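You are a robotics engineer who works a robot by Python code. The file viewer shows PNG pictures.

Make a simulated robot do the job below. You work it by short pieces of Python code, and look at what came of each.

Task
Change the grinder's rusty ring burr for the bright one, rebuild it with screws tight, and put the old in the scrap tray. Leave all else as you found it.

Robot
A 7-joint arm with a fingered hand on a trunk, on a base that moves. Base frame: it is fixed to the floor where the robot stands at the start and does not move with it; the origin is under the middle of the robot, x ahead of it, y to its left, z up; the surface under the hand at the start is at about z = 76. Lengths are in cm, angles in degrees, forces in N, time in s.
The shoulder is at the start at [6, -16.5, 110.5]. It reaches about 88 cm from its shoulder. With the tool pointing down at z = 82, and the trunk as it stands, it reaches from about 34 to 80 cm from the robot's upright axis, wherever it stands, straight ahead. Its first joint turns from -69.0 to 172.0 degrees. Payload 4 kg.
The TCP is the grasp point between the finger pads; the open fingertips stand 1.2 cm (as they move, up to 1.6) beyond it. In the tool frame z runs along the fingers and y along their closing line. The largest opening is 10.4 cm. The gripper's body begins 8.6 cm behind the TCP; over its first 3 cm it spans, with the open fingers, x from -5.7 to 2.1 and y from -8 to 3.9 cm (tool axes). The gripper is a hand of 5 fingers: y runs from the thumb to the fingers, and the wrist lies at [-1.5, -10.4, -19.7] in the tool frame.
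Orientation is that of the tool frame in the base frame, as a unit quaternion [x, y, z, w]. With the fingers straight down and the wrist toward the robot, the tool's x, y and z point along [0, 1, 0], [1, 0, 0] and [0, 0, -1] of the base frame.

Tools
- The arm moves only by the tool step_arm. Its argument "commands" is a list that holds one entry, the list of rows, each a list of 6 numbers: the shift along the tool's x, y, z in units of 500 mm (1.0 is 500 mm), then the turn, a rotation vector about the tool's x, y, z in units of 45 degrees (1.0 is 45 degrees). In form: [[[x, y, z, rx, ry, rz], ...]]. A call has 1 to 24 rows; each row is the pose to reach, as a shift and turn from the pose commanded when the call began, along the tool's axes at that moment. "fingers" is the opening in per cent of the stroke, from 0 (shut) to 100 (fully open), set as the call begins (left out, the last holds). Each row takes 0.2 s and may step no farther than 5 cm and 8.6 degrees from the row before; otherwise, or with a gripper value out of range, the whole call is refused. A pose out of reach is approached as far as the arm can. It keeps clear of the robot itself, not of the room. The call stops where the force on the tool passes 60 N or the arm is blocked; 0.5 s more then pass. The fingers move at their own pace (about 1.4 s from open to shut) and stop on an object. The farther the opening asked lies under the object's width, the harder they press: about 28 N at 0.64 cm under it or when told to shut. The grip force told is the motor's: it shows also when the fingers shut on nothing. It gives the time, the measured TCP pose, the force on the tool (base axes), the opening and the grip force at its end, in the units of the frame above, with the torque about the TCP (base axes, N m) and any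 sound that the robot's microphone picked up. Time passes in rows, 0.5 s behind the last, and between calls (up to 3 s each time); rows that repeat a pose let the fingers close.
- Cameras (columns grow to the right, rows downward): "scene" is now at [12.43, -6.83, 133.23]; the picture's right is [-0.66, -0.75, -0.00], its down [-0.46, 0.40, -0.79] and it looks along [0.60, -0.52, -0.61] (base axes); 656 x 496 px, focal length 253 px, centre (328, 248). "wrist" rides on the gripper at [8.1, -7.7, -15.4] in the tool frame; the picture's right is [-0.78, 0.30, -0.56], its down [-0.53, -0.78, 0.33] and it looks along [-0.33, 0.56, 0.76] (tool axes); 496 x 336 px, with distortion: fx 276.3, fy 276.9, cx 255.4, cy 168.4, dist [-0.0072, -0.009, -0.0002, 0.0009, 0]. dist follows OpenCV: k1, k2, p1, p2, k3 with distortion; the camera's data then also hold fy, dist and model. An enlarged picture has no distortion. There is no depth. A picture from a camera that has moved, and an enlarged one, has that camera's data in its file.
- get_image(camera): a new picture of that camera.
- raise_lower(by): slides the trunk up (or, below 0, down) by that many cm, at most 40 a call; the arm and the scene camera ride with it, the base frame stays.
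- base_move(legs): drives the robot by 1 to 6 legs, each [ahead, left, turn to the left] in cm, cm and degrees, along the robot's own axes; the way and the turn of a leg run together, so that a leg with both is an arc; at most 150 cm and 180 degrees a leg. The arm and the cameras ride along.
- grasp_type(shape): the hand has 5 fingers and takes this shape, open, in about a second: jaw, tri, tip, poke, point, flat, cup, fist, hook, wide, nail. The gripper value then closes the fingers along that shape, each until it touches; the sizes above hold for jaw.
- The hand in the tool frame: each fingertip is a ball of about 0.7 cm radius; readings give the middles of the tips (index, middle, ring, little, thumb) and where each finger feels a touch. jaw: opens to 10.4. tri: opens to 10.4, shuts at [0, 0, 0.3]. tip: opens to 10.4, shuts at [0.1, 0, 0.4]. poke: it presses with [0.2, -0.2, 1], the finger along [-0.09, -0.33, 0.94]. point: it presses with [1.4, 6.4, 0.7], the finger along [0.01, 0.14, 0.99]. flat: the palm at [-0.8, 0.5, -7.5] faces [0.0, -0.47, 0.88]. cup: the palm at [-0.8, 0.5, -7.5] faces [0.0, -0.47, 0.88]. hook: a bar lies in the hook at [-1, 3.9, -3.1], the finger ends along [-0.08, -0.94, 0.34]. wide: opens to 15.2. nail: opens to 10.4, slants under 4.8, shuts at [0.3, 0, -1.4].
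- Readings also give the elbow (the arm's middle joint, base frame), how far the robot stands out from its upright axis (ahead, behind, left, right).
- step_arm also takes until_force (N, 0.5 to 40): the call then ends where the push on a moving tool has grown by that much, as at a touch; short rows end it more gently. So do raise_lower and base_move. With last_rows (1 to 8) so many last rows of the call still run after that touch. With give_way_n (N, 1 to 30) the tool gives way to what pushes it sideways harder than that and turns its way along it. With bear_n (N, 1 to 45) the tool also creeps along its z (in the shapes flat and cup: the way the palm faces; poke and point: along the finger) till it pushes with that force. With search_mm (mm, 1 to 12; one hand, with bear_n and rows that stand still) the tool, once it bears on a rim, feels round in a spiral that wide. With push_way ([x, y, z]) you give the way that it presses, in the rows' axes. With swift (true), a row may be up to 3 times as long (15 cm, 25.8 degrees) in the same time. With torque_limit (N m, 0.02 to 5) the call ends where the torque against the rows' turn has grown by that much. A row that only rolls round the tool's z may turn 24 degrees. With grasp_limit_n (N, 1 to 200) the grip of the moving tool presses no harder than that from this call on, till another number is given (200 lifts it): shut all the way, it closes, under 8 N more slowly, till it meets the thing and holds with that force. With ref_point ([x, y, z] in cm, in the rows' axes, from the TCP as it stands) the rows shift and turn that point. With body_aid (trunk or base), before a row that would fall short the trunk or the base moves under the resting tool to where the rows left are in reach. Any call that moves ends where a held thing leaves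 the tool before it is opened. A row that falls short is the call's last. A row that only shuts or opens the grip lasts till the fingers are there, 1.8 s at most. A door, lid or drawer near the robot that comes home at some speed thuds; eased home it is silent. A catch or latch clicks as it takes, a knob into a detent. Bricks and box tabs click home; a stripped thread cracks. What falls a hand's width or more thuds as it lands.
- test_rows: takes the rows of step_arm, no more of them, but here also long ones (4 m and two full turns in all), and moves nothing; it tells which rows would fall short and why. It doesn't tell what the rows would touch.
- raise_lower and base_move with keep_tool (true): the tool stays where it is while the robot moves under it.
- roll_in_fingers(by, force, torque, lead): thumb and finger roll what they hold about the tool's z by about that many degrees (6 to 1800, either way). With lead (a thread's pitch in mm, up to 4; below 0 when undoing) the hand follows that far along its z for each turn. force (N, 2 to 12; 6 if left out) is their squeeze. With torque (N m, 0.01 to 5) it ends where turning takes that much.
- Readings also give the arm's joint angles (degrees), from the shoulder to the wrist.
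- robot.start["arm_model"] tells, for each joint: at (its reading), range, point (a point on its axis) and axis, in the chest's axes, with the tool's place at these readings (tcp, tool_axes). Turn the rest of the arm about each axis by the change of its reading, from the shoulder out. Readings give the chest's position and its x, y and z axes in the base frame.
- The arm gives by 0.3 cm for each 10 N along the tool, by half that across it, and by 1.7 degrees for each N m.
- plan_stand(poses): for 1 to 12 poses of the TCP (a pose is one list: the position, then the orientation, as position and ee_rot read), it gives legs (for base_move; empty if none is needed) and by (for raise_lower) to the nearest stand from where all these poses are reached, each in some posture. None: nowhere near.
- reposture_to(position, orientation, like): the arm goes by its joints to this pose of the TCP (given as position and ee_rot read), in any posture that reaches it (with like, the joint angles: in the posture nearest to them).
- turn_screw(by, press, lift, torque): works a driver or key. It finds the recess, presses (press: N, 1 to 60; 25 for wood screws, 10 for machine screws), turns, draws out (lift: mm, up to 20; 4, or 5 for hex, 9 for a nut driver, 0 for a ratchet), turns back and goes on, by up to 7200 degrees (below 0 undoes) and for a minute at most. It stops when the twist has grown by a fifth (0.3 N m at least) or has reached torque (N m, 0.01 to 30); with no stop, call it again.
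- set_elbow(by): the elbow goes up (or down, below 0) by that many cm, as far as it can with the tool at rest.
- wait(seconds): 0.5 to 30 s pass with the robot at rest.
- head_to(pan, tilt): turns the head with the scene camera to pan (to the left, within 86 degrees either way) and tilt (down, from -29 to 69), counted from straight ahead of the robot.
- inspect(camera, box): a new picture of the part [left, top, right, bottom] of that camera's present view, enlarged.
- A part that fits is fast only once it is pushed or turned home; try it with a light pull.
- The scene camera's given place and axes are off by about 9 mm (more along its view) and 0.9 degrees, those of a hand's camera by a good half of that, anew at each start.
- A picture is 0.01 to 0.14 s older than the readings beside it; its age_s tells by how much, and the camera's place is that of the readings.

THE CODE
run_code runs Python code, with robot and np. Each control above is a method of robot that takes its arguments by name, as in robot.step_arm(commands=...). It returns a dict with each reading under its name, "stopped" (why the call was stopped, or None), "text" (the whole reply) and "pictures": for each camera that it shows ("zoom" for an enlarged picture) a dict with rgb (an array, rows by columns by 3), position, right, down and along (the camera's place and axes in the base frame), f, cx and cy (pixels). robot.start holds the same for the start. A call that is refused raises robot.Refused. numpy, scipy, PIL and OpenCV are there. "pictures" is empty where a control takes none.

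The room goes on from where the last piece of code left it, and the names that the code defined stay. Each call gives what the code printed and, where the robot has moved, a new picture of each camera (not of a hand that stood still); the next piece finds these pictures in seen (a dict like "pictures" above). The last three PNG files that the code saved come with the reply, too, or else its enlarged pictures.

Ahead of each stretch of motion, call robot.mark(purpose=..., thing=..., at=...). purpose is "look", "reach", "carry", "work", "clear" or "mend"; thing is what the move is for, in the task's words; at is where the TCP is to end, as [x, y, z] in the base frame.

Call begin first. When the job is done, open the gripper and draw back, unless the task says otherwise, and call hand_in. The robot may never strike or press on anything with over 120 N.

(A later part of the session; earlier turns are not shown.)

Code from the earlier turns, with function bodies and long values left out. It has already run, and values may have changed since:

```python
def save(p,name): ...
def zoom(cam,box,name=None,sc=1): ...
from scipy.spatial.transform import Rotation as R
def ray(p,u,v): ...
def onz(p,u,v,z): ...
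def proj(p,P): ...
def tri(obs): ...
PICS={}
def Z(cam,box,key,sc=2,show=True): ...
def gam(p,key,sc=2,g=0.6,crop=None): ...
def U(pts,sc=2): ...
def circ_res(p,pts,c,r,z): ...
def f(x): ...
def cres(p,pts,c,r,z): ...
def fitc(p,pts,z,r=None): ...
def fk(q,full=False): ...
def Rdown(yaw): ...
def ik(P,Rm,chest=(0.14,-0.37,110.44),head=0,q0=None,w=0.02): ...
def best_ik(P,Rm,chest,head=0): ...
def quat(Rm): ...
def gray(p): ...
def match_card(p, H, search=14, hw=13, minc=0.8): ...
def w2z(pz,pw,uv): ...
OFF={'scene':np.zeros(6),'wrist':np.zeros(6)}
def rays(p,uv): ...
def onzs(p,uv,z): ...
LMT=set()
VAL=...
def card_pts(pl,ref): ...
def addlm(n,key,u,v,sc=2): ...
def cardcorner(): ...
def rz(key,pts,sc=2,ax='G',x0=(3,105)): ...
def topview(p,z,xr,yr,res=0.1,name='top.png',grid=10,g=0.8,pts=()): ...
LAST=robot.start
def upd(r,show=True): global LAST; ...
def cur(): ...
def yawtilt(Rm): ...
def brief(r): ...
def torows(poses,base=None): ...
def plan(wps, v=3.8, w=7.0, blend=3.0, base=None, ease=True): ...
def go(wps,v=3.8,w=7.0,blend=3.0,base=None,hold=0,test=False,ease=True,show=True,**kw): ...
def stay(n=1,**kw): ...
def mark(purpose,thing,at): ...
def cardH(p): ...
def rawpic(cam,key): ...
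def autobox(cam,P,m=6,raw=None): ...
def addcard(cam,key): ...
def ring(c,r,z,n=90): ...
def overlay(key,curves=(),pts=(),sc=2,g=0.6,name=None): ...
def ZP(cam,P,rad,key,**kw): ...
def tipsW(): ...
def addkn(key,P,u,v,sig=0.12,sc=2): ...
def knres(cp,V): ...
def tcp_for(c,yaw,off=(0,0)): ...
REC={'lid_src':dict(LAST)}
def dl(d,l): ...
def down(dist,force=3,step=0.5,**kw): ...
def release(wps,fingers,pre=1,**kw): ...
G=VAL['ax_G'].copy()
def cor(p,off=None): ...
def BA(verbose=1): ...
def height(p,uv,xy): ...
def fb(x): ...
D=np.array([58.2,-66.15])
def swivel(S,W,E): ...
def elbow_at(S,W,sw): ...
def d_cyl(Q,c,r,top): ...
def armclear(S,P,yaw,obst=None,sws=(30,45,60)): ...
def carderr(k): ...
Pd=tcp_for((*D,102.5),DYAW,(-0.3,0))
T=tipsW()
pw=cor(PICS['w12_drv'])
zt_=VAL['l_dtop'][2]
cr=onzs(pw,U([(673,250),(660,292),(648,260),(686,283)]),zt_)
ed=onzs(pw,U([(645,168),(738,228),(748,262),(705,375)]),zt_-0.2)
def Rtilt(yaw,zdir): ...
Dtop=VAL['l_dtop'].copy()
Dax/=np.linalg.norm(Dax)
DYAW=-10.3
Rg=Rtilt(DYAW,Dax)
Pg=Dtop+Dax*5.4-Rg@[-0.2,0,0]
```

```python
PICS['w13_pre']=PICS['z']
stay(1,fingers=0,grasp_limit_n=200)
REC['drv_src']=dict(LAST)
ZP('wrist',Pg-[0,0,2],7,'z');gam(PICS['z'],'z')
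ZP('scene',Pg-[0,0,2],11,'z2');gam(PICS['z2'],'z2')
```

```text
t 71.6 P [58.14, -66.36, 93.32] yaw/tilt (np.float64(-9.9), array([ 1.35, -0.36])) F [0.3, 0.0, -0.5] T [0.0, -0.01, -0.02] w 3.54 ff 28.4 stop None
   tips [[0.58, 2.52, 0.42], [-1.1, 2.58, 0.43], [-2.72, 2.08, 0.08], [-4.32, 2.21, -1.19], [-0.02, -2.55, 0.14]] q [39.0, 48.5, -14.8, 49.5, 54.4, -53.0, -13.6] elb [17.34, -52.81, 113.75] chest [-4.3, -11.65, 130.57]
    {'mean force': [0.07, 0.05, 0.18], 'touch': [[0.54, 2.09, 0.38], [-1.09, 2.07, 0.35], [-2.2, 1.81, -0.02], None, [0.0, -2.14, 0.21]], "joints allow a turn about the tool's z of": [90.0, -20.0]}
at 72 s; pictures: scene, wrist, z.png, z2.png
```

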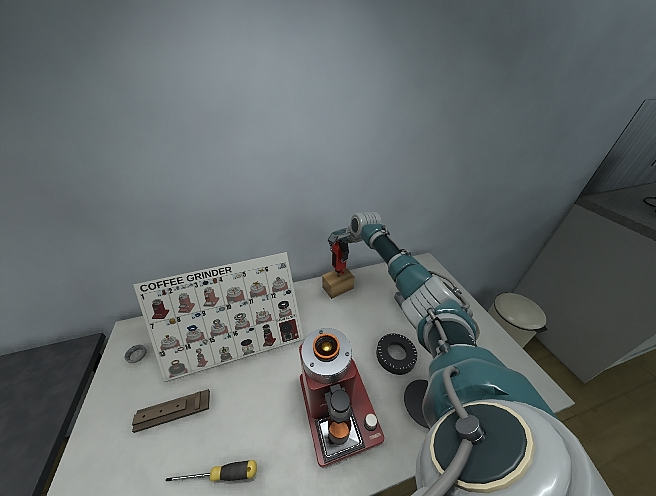

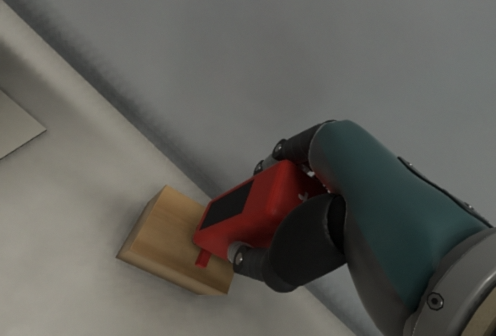

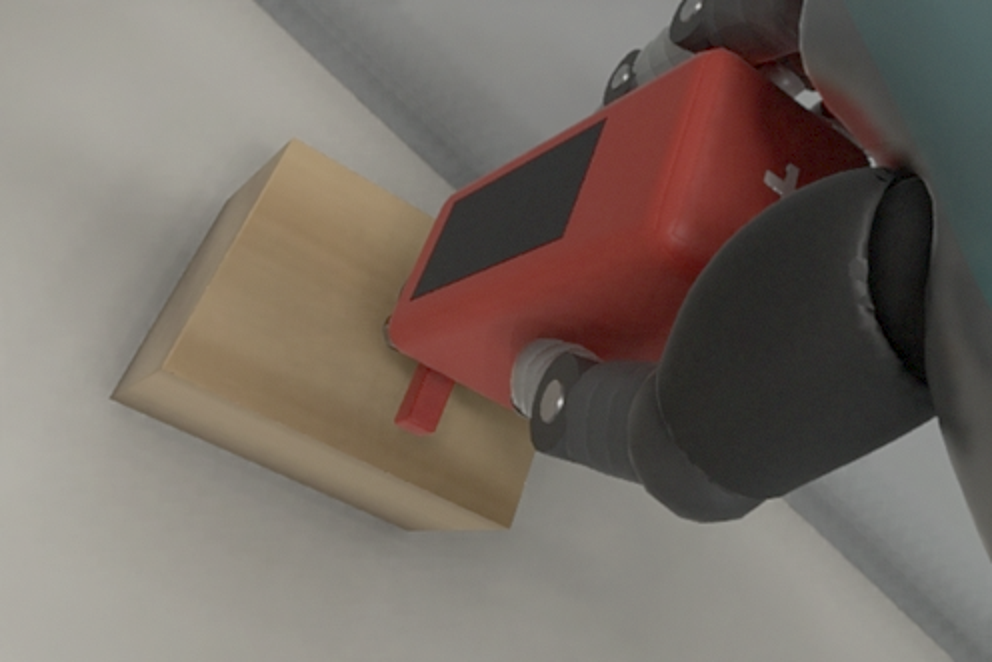

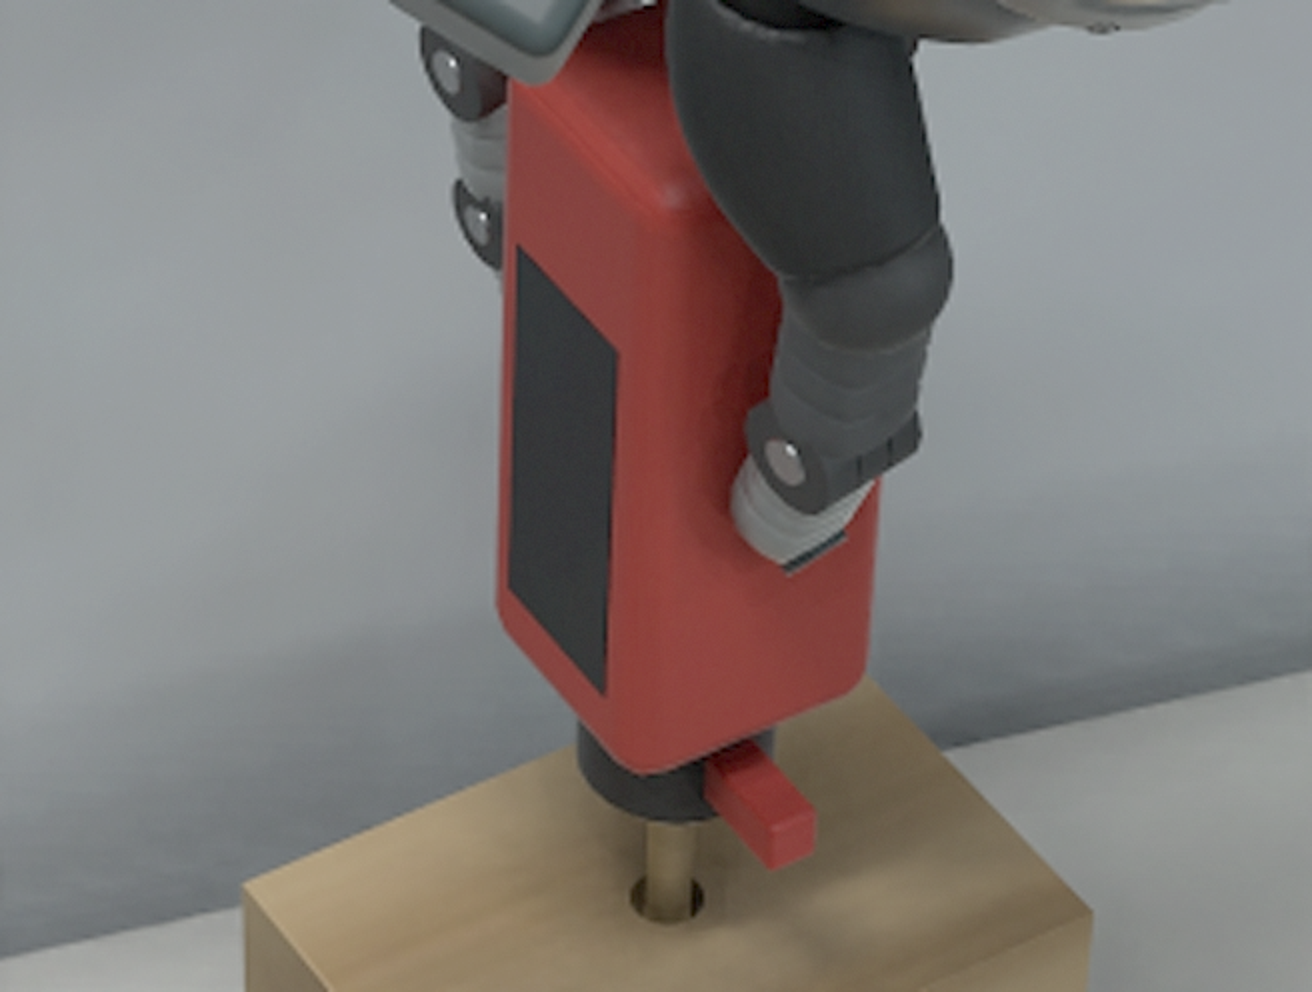

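```python
PICS['w13']=PICS['z'];PICS['s13']=PICS['z2']
print(LAST['trunk travel left (down, up)'])
mark('carry','electric driver',(35.1,-38.8,118))
upd(robot.raise_lower(by=min(10.8,LAST['trunk travel left (down, up)'][1]),until_force=15))
P,Rm=cur();tip0=P+Rm@[-0.2,0,16]
ZP('wrist',tip0,3.5,'w14');gam(PICS['w14'],'w14')
ZP('scene',tip0+[0,0,2],6,'s14');gam(PICS['s14'],'s14')
POSE={'14':cur()}
```

```text
[-80.0, 11.0]
t 78.8 P [58.3, -66.33, 103.87] yaw/tilt (np.float64(-9.9), array([ 1.35, -0.36])) F [-0.9, 0.6, -2.7] T [-0.02, -0.01, -0.02] w 3.11 ff 28.0 stop None
   tips [[0.58, 2.52, 0.42], [-1.1, 2.58, 0.43], [-2.71, 1.74, 0.01], [-4.35, 2.01, -1.16], [0.07, -2.53, 0.26]] q [39.0, 48.7, -15.4, 49.7, 54.7, -52.8, -13.3] elb [17.23, -52.82, 124.7] chest [-4.22, -11.67, 141.42]
    {'touch': [[0.65, 2.27, 0.38], [-1.13, 2.03, 0.37], [-2.16, 1.88, 0.0], None, [0.03, -1.96, 0.28]]}
at 79 s; pictures: scene, wrist, w14.png, s14.png
```

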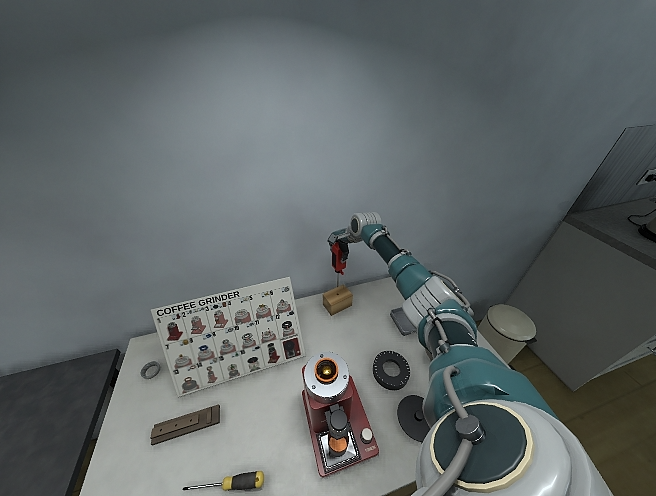

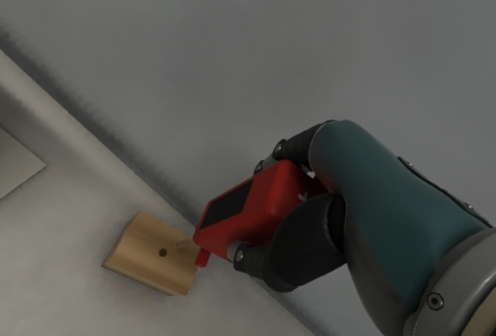

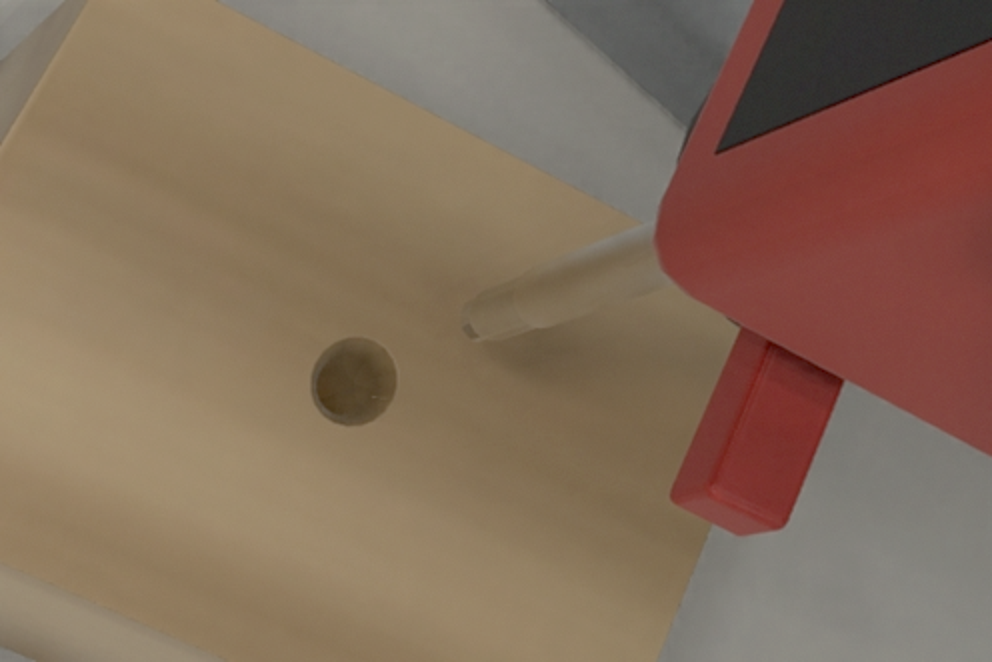

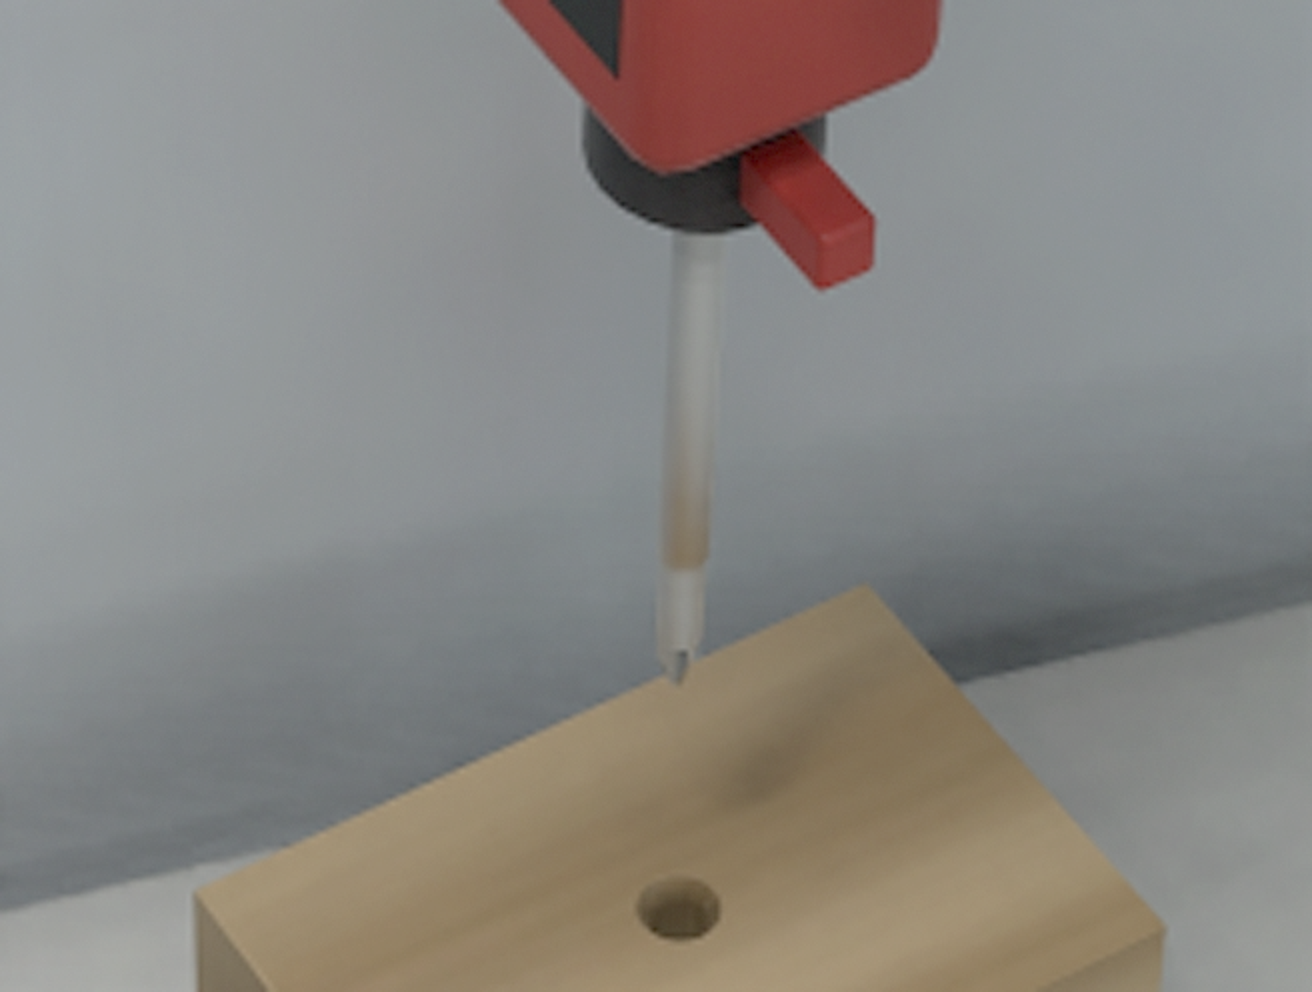

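```python
addlm('bhole','w14',354,381);addlm('bhole','s14',679,908)
addlm('bBL','s14',196,894);addlm('bFR','s14',1166,929)
addcard('scene','s14_card')
BA(0);print(OFF,VAL['l_bhole'])
def T2(obs): return tri([(cor(PICS[k]),*U([(u,v)])[0]) for k,u,v in obs])
def totool(X,pose=None):
    P,Rm=pose or cur();return (np.array(X)-P)@Rm
X,e=T2([('s14',677,685),('w14',468,327)]);print(X,e,totool(X))
TIP=totool(X)
X2,e=T2([('s14',686,562),('w14',532,301)]);print(X2,e,totool(X2))
X3,e=T2([('s14',847,253),('w14',705,498)]);print('bar',X3,e,totool(X3))
for k in ['h1','h2','h3','s1','s2','s3']: print(k,VAL['l_'+k])
```

```text
s14_card 150
{'scene': array([-0.35,  0.09,  0.41, -1.39, -0.08, -0.27, -0.57]), 'wrist': array([ 0.26, -0.01, -0.75, -0.02, -0.09,  0.2 , -0.8 ])} [ 58.51 -66.52  82.61]
[ 58.64 -66.49  86.74] [np.float64(0.028829381498156087), np.float64(0.028829381498154737)] [-0.06 -0.05 17.13]
[ 58.56 -66.43  89.13] [np.float64(0.06743169015884384), np.float64(0.06743169015883262)] [-0.02 -0.09 14.75]
bar [ 55.53 -65.82  97.2 ] [np.float64(0.13921707556144103), np.float64(0.13921707556145163)] [ 0.04 -2.97  6.6 ]
h1 [57.25  2.94 77.98]
h2 [55.69 -0.73 77.96]
h3 [54.13 -4.41 77.93]
s1 [ 35.08 -38.78 100.39]
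s2 [ 27.2  -39.72 100.27]
s3 [ 30.4  -32.42 100.27]
at 79 s; pictures: 181_zoom.png
```

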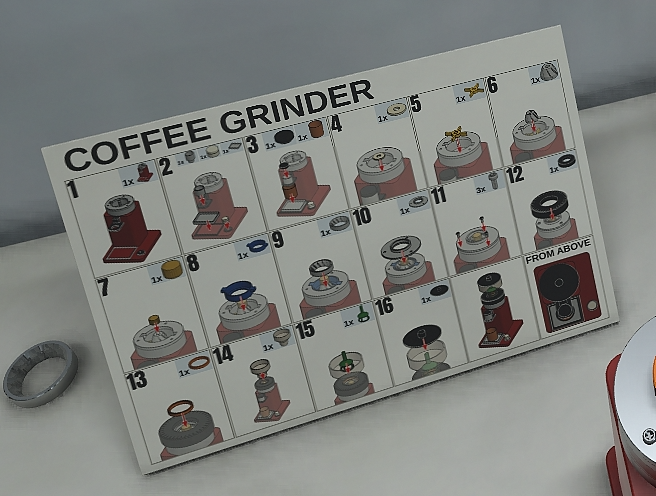

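```python
def tipto(X,yaw,tip=None):
    Rm=Rdown(yaw) if np.isscalar(yaw) else yaw
    return (np.array(X,float)-Rm@(TIP if tip is None else tip),Rm)
def tipW():
    P,Rm=cur();return P+Rm@TIP
SY=40
S1=VAL['l_s1'].copy()
wps=[tipto((52,-60,99),0),tipto((41,-46,106),28),tipto((S1[0],S1[1],105),SY),tipto((S1[0],S1[1],102.8),SY)]
r=go(wps,test=True,blend=4,v=3.3)
if 'every row is in reach' in r['text']:
    go(wps,blend=4,v=3.3)
    ZP('wrist',(*G,100.5),6.3,'w15');overlay('w15',pts=[VAL['l_s%d'%i] for i in (1,2,3)]+[tipW()])
    ZP('scene',(*G,101),7,'s15');overlay('s15',pts=[VAL['l_s%d'%i] for i in (1,2,3)]+[tipW()])
    POSE['15']=cur()
```

```text
16 rows: every row is in reach
fingertips at the last pose, as now bent (base frame): [[36.6, -36.5, 119.7], [37.7, -37.7, 119.7], [38.0, -39.5, 120.1], [39.4, -40.5, 121.3], [33.0, -40.1, 119.8]]
t 82.4 P [35.08, -38.56, 120.2] yaw/tilt (np.float64(39.84), array([-0.15, -0.06])) F [0.0, 1.2, -3.1] T [-0.01, 0.02, -0.01] w 3.1 ff 28.0 stop None
   tips [[0.5, 2.52, 0.4], [-1.1, 2.58, 0.43], [-2.71, 1.74, 0.01], [-4.35, 2.01, -1.16], [0.0, -2.52, 0.37]] q [-8.0, 64.2, 21.3, 128.9, 82.7, -78.6, -9.7] elb [1.54, -58.74, 127.34] chest [-4.4, -11.57, 141.4]
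    {'touch': [[0.57, 2.09, 0.4], [-1.13, 2.06, 0.41], [-2.23, 1.82, -0.1], None, [0.09, -2.16, 0.29]], "joints allow a turn about the tool's z of": [80.0, -190.0]}
at 82 s; pictures: scene, wrist, w15.png, s15.png
```

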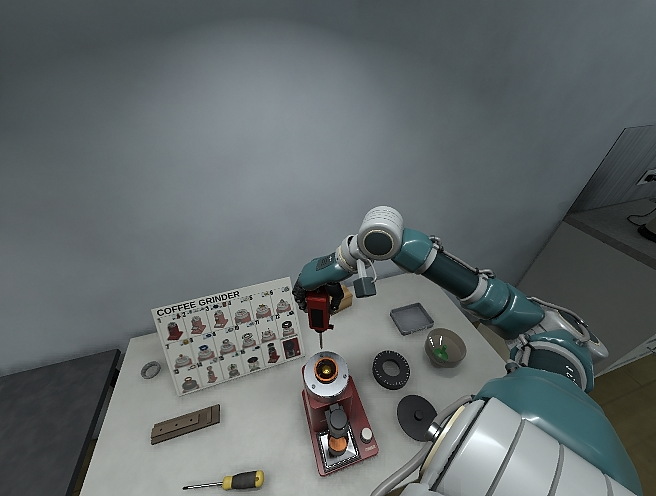

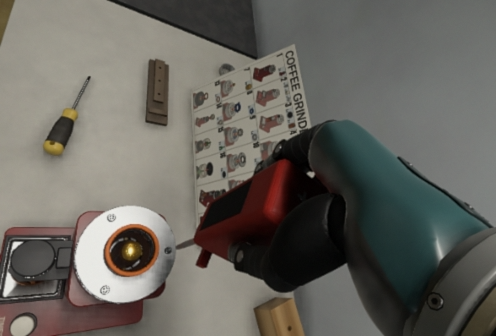

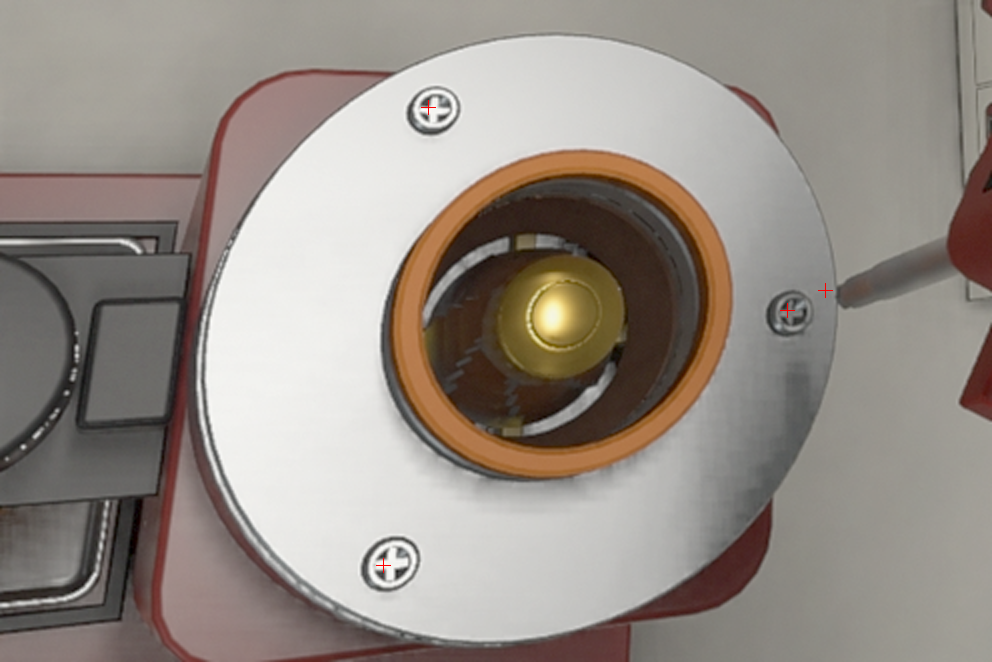

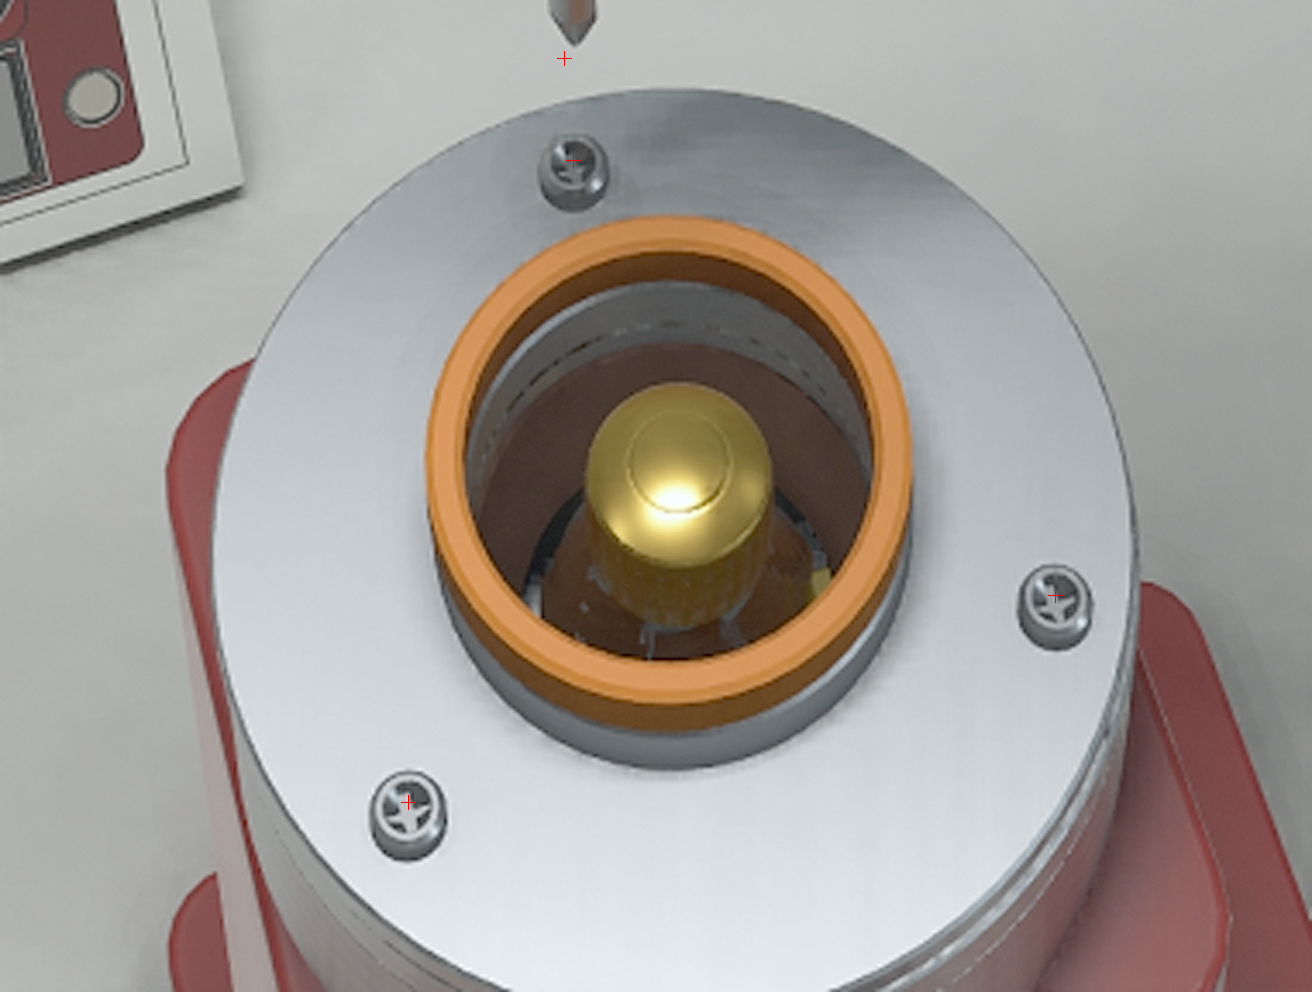

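```python
for n,a,b in [('s1',(574,162),(792,311)),('s2',(1055,597),(392,563)),('s3',(409,804),(435,108))]:
    addlm(n,'s15',*a);addlm(n,'w15',*b)
addcard('wrist','w15_card')
BA(0);print(OFF)
for k in ['s1','s2','s3']: print(k,VAL['l_'+k])
def nrm(k,u,v):
    p=PICS[k];q=U([(u,v)])[0];return np.array([(q[0]-p['cx'])/p['f'],(q[1]-p['cy'])/p['f']])*1000
print(nrm('w14',468,327),nrm('w15',839,296),nrm('w14',672,497))
X,e=T2([('s15',574,46),('w15',839,296)]);print(X,e,totool(X))
Y,e=T2([('s15',574,162),('w15',792,311)]);print(Y,e)
ZP('wrist',X,2.0,'z');overlay('z',pts=[X]);ZP('scene',X,2.0,'z2');overlay('z2',pts=[X])
```

```text
w15_card 107
{'scene': array([-0.46,  0.09,  0.47, -1.38, -0.02, -0.21, -0.53]), 'wrist': array([ 0.26, -0.02, -0.71, -0.01, -0.07,  0.27, -0.6 ])}
s1 [ 35.24 -38.81 100.25]
s2 [ 27.39 -39.73 100.08]
s3 [ 30.57 -32.43 100.13]
[-294.75  285.24] [-287.98  286.47] [-221.84  346.  ]
[ 35.26 -38.86 102.97] [np.float64(0.05524214336171124), np.float64(0.05524214336172986)] [-0.36 -0.   17.23]
[ 35.26 -38.82 100.16] [np.float64(0.032798464308454546), np.float64(0.032798464308467994)]
at 82 s; pictures: z.png, z2.png
```

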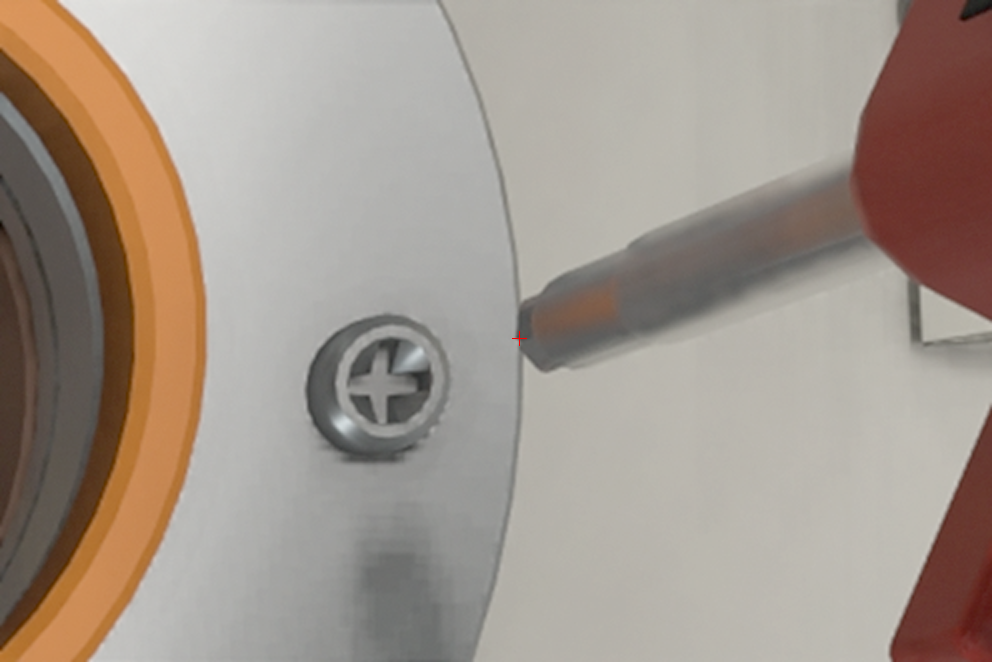

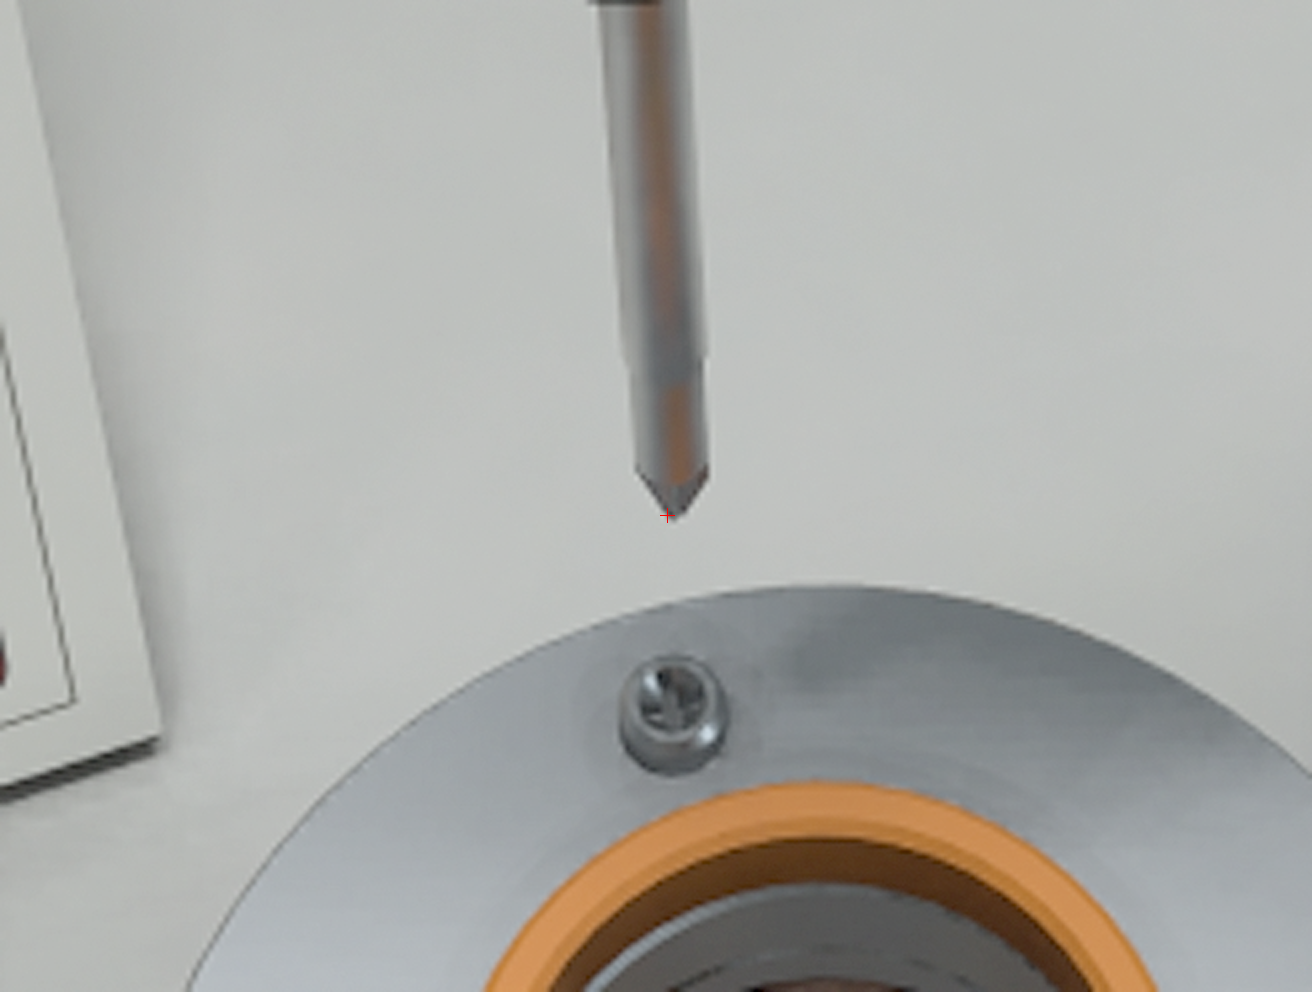

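```python
TIP=totool(X);print(TIP)
SC={i:VAL['l_s%d'%i].copy() for i in (1,2,3)}
SC[1]=np.array([35.26,-38.82,100.16]);SC[2][2]=100.14;SC[3][2]=100.14
mark('work','screw 1',tipto(SC[1],SY)[0])
P,Rm=cur()
go([(P+SC[1]+[0,0,0.6]-X,Rm)],v=1.2)
print(tipW())
ZP('wrist',SC[1],2.0,'z');overlay('z',pts=[tipW(),SC[1]]);ZP('scene',SC[1],2.0,'z2');overlay('z2',pts=[tipW(),SC[1]])
```

```text
[-0.36 -0.   17.23]
t 83.6 P [34.93, -38.52, 117.93] yaw/tilt (np.float64(39.84), array([-0.26, -0.01])) F [0.6, 0.3, -3.5] T [0.01, 0.0, -0.02] w 3.1 ff 28.2 stop None
   tips [[0.5, 2.52, 0.4], [-1.1, 2.58, 0.43], [-2.71, 1.74, 0.01], [-4.35, 2.01, -1.16], [0.0, -2.52, 0.37]] q [-10.3, 62.0, 20.2, 128.7, 79.8, -76.9, -11.5] elb [0.46, -57.71, 125.96] chest [-4.4, -11.56, 141.4]
    {'touch': [[0.58, 2.06, 0.38], [-1.12, 2.06, 0.43], [-2.22, 1.8, -0.12], None, [0.01, -2.15, 0.31]], "joints allow a turn about the tool's z of": [80.0, -190.0]}
[ 35.08 -38.8  100.7 ]
at 84 s; pictures: scene, wrist, z.png, z2.png
```

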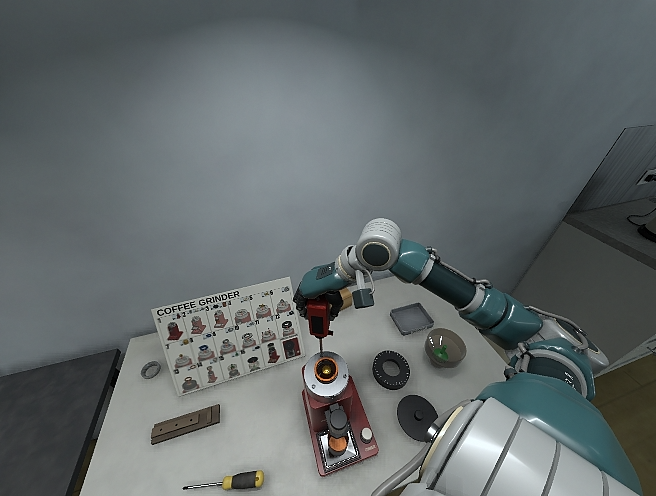

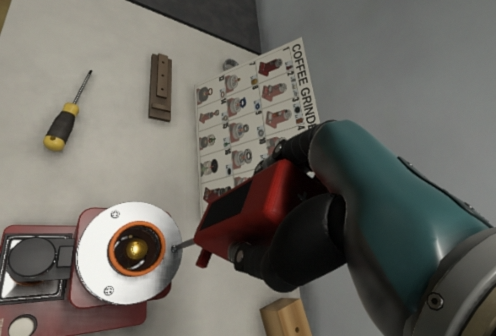

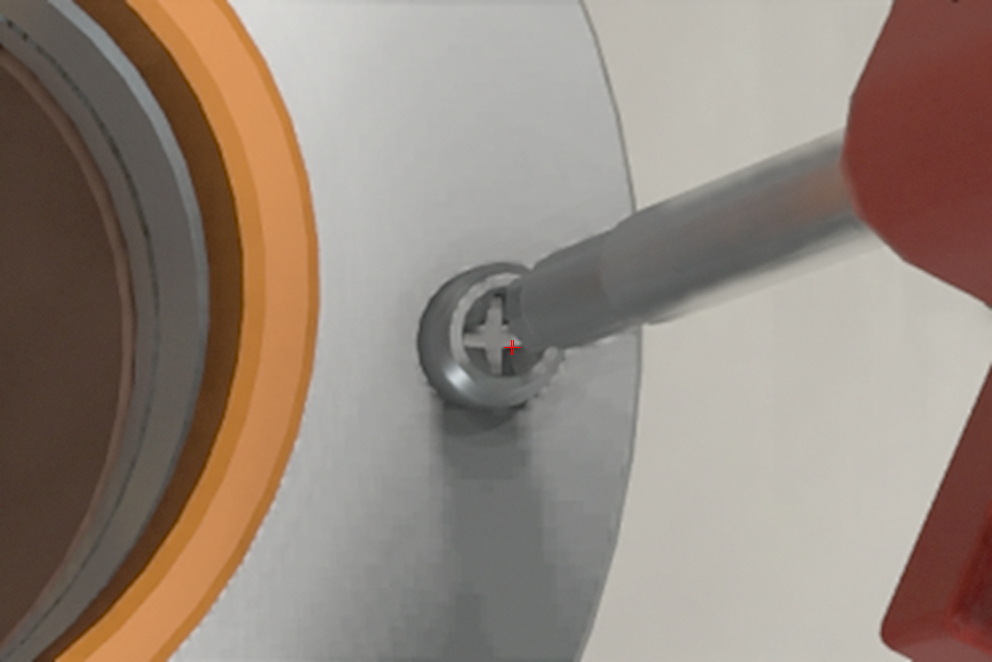

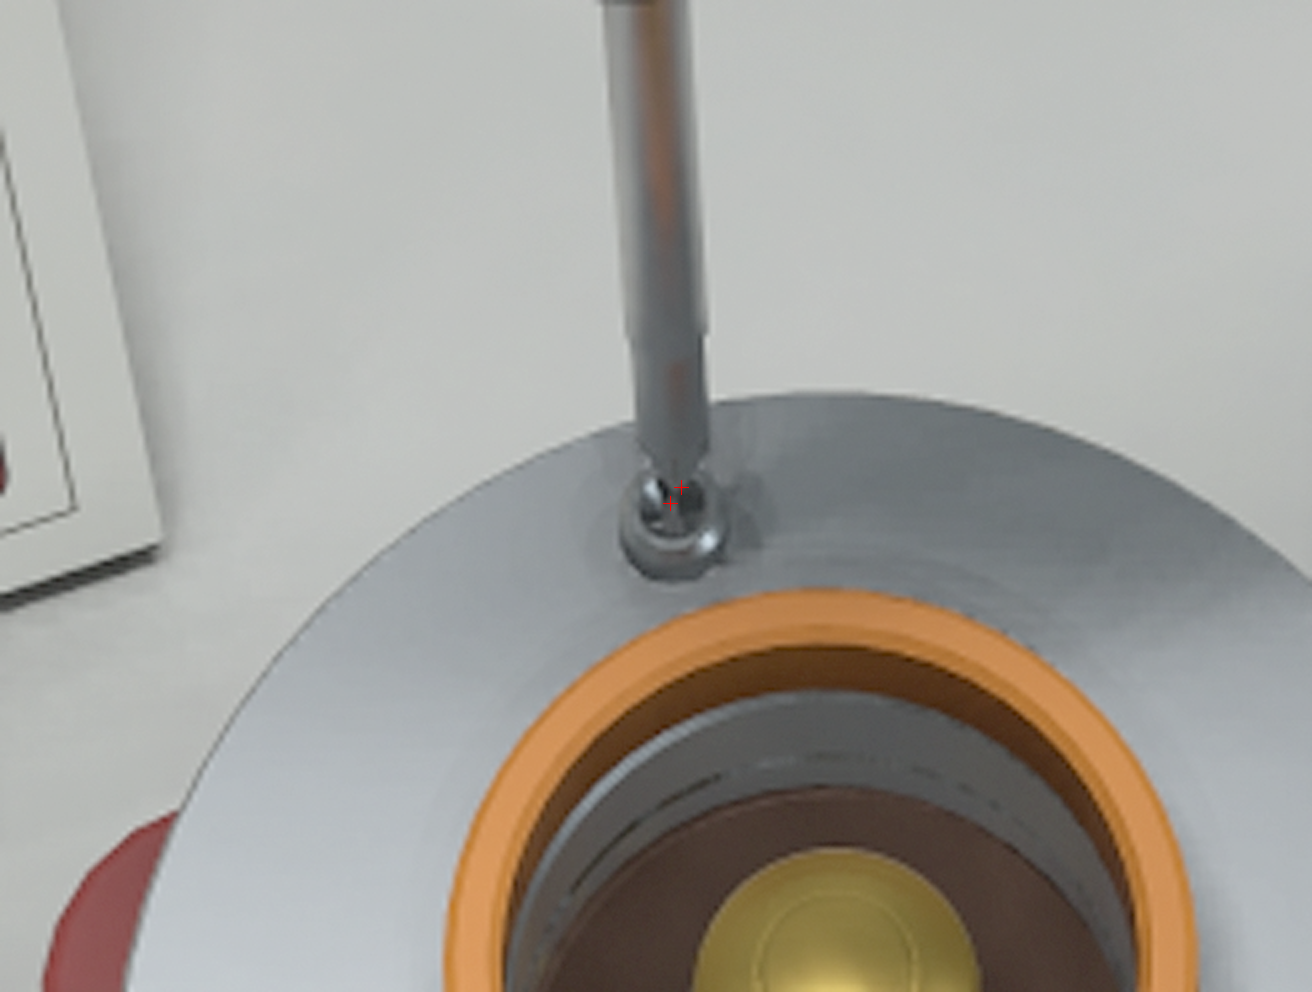

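```python
Xt,e=T2([('z2',677,492),('z',510,316)]);Ys,e2=T2([('z2',672,507),('z',503,326)]);print(Xt,Ys,Xt-Ys)
r=upd(robot.turn_screw(by=-4300,press=12))
print(r['text'])
print(tipW())
ZP('wrist',SC[1]+[0,0,0.5],2.0,'z');gam(PICS['z'],'z');ZP('scene',SC[1]+[0,0,0.5],2.0,'z2');gam(PICS['z2'],'z2')
```

```text
[ 34.96 -38.61 101.08] [ 35.08 -38.67 100.58] [-0.12  0.05  0.5 ]
Traceback (most recent call last):
  File "code52", line 3, in <module>
    r=upd(robot.turn_screw(by=-4300,press=12))
          ~~~~~~~~~~~~~~~~^^^^^^^^^^^^^^^^^^^
Refused: null is not a number from 0 to 20
at 84 s; pictures: none, as the robot has not moved
```

```python
r=upd(robot.turn_screw(by=-4300,press=12,lift=4))
print(r['text'])
print(tipW())
ZP('wrist',SC[1]+[0,0,0.5],2.0,'z');gam(PICS['z'],'z');ZP('scene',SC[1]+[0,0,0.5],2.0,'z2');gam(PICS['z2'],'z2')
```

```text
t 106.7 P [35.1, -38.64, 116.76] yaw/tilt (np.float64(40.1), array([-0.11,  0.3 ])) F [-0.2, -0.3, -5.3] T [-0.05, 0.08, 0.05] w 3.07 ff 28.3 stop it comes no further out
   tips [[0.68, 2.44, 0.41], [-1.02, 2.81, 0.49], [-2.8, 1.49, -0.08], [-4.35, 2.01, -1.16], [-0.42, -2.57, 0.16]] q [-11.5, 60.8, 19.7, 127.8, 78.9, -75.9, -13.3] elb [0.21, -57.59, 125.33] chest [-4.4, -11.58, 141.4]
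    {'touch': [[0.56, 2.01, 0.43], [-1.21, 2.33, 0.47], None, None, [-0.43, -2.12, 0.16]], 'turned': 0.0}
clock: 106.7
position: [35.1, -38.64, 116.76]
ee_rot: [0.422, 0.907, 0.002, -0.002]
contact_force: [-0.2, -0.3, -5.3]
ft_torque: [-0.05, 0.08, 0.05]
gripper_width: 3.07
finger_force: 28.3
shape: jaw
fingertips: [[0.68, 2.44, 0.41], [-1.02, 2.81, 0.49], [-2.8, 1.49, -0.08], [-4.35, 2.01, -1.16], [-0.42, -2.57, 0.16]]
touch: [[0.56, 2.01, 0.43], [-1.21, 2.33, 0.47], -, -, [-0.43, -2.12, 0.16]]
joint angles: [-11.5, 60.8, 19.7, 127.8, 78.9, -75.9, -13.3]
elbow: [0.21, -57.59, 125.33]
trunk travel left (down, up): [-90.9, 0.1]
robot x, y, heading: [-4.58, -10.83, -0.1]
stands out: [46.1, 24.0, 24.0, 54.8]
chest position: [-4.4, -11.58, 141.4]
chest axes: [[1.0, 0.0018, -0.0013], [-0.0018, 1.0, 0.004], [0.0013, -0.004, 1.0]]
head pan, tilt: [-41.1, 37.3]
turned: 0.0
stopped: it comes no further out
[ 35.3  -38.83  99.53]
at 107 s; pictures: scene, wrist, z.png, z2.png
```

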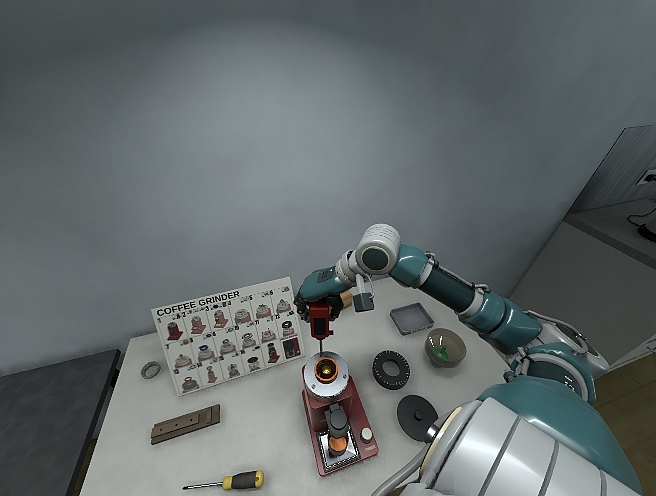

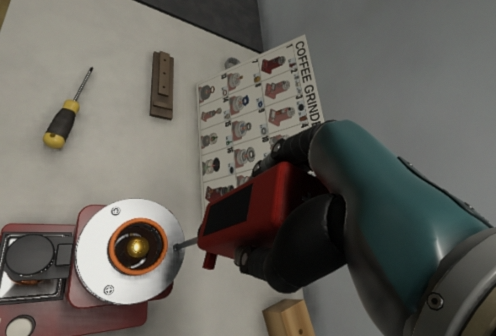

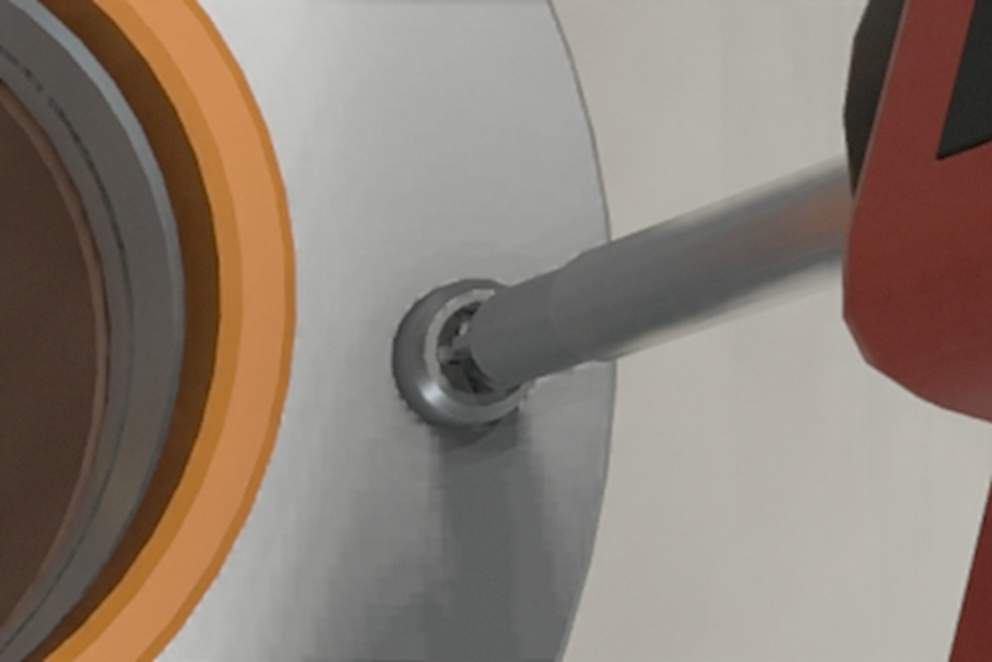

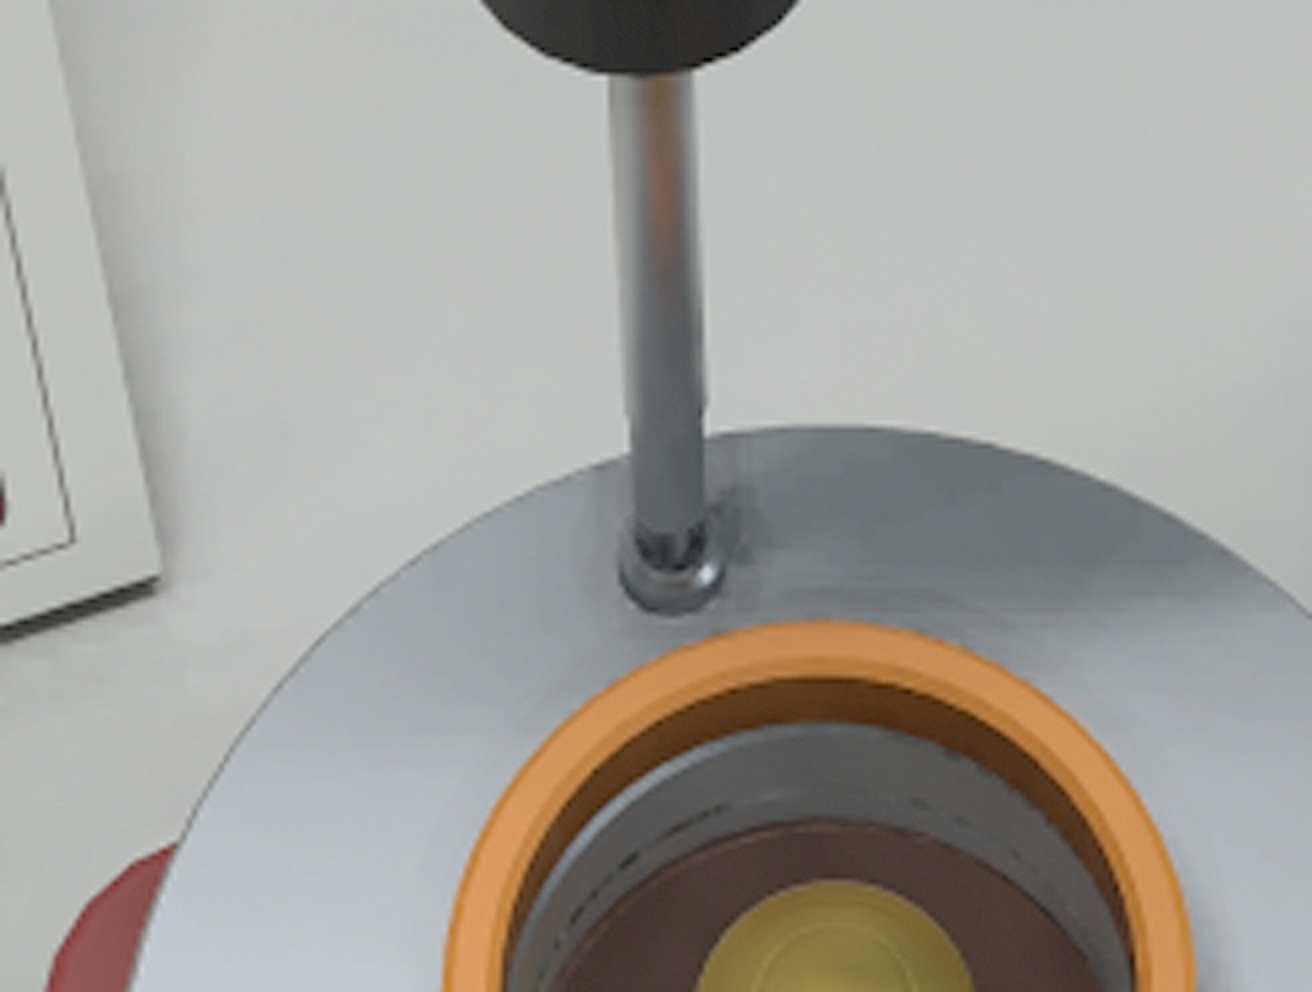

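```python
pw=cor(PICS['w15']);tw=onzs(pw,U([(290,70),(380,71),(200,200),(165,540),(600,625),(740,592),(772,530)]),95.9)
e1=np.array([np.cos(np.radians(-23.5)),np.sin(np.radians(-23.5))]);e2=np.array([-e1[1],e1[0]])
GC=np.mean([SC[i][:2] for i in SC],0);print('GC',GC,'tower',np.c_[(tw[:,:2]-GC)@e1,(tw[:,:2]-GC)@e2])
P,Rm=cur()
side=GC+e2*10.2
TIPb=TIP-[0,0,0.45]
wps=[(P+[0,0,3.8],Rm),tipto((*side,103.5),56.5,TIPb),tipto((*side,92.5),56.5,TIPb)]
r=go(wps,test=True,blend=2,v=2.5)
if 'every row is in reach' in r['text']:
    mark('work',"driver's direction bar",wps[-1][0])
    go(wps,blend=2,v=2.5)
    P,Rm=cur()
    ZP('wrist',P+Rm@[0,-1.5,9],4.0,'z');gam(PICS['z'],'z');ZP('scene',P+Rm@[0,-1.5,9],7.0,'z2');gam(PICS['z2'],'z2')
```

```text
GC [ 31.08 -36.99] tower [[-4.49  5.59]
 [-2.86  5.63]
 [-5.73  2.96]
 [-5.55 -3.22]
 [ 2.12 -5.62]
 [ 4.91 -5.33]
 [ 5.56 -4.18]]
13 rows: every row is in reach
fingertips at the last pose, as now bent (base frame): [[35.5, -25.1, 108.9], [37.3, -25.7, 108.8], [38.0, -27.7, 109.4], [39.5, -28.1, 110.5], [33.8, -29.8, 109.1]]
t 110.5 P [34.79, -27.51, 109.46] yaw/tilt (np.float64(56.39), array([0.1 , 0.33])) F [0.0, -0.5, -2.7] T [-0.03, 0.0, 0.06] w 3.09 ff 27.9 stop None
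   tips [[0.68, 2.44, 0.41], [-1.02, 2.81, 0.49], [-2.76, 1.56, -0.04], [-4.35, 2.01, -1.16], [-0.7, -2.5, 0.28]] q [6.0, 58.3, -16.2, 128.3, 69.5, -66.7, -16.1] elb [5.21, -56.34, 123.44] chest [-4.19, -11.58, 141.32]
    {'touch': [[0.64, 2.08, 0.42], [-1.18, 2.44, 0.48], [-2.17, 1.38, -0.04], None, [-0.66, -2.06, 0.15]], "joints allow a turn about the tool's z of": [90.0, -190.0]}
at 111 s; pictures: scene, wrist, z.png, z2.png
```

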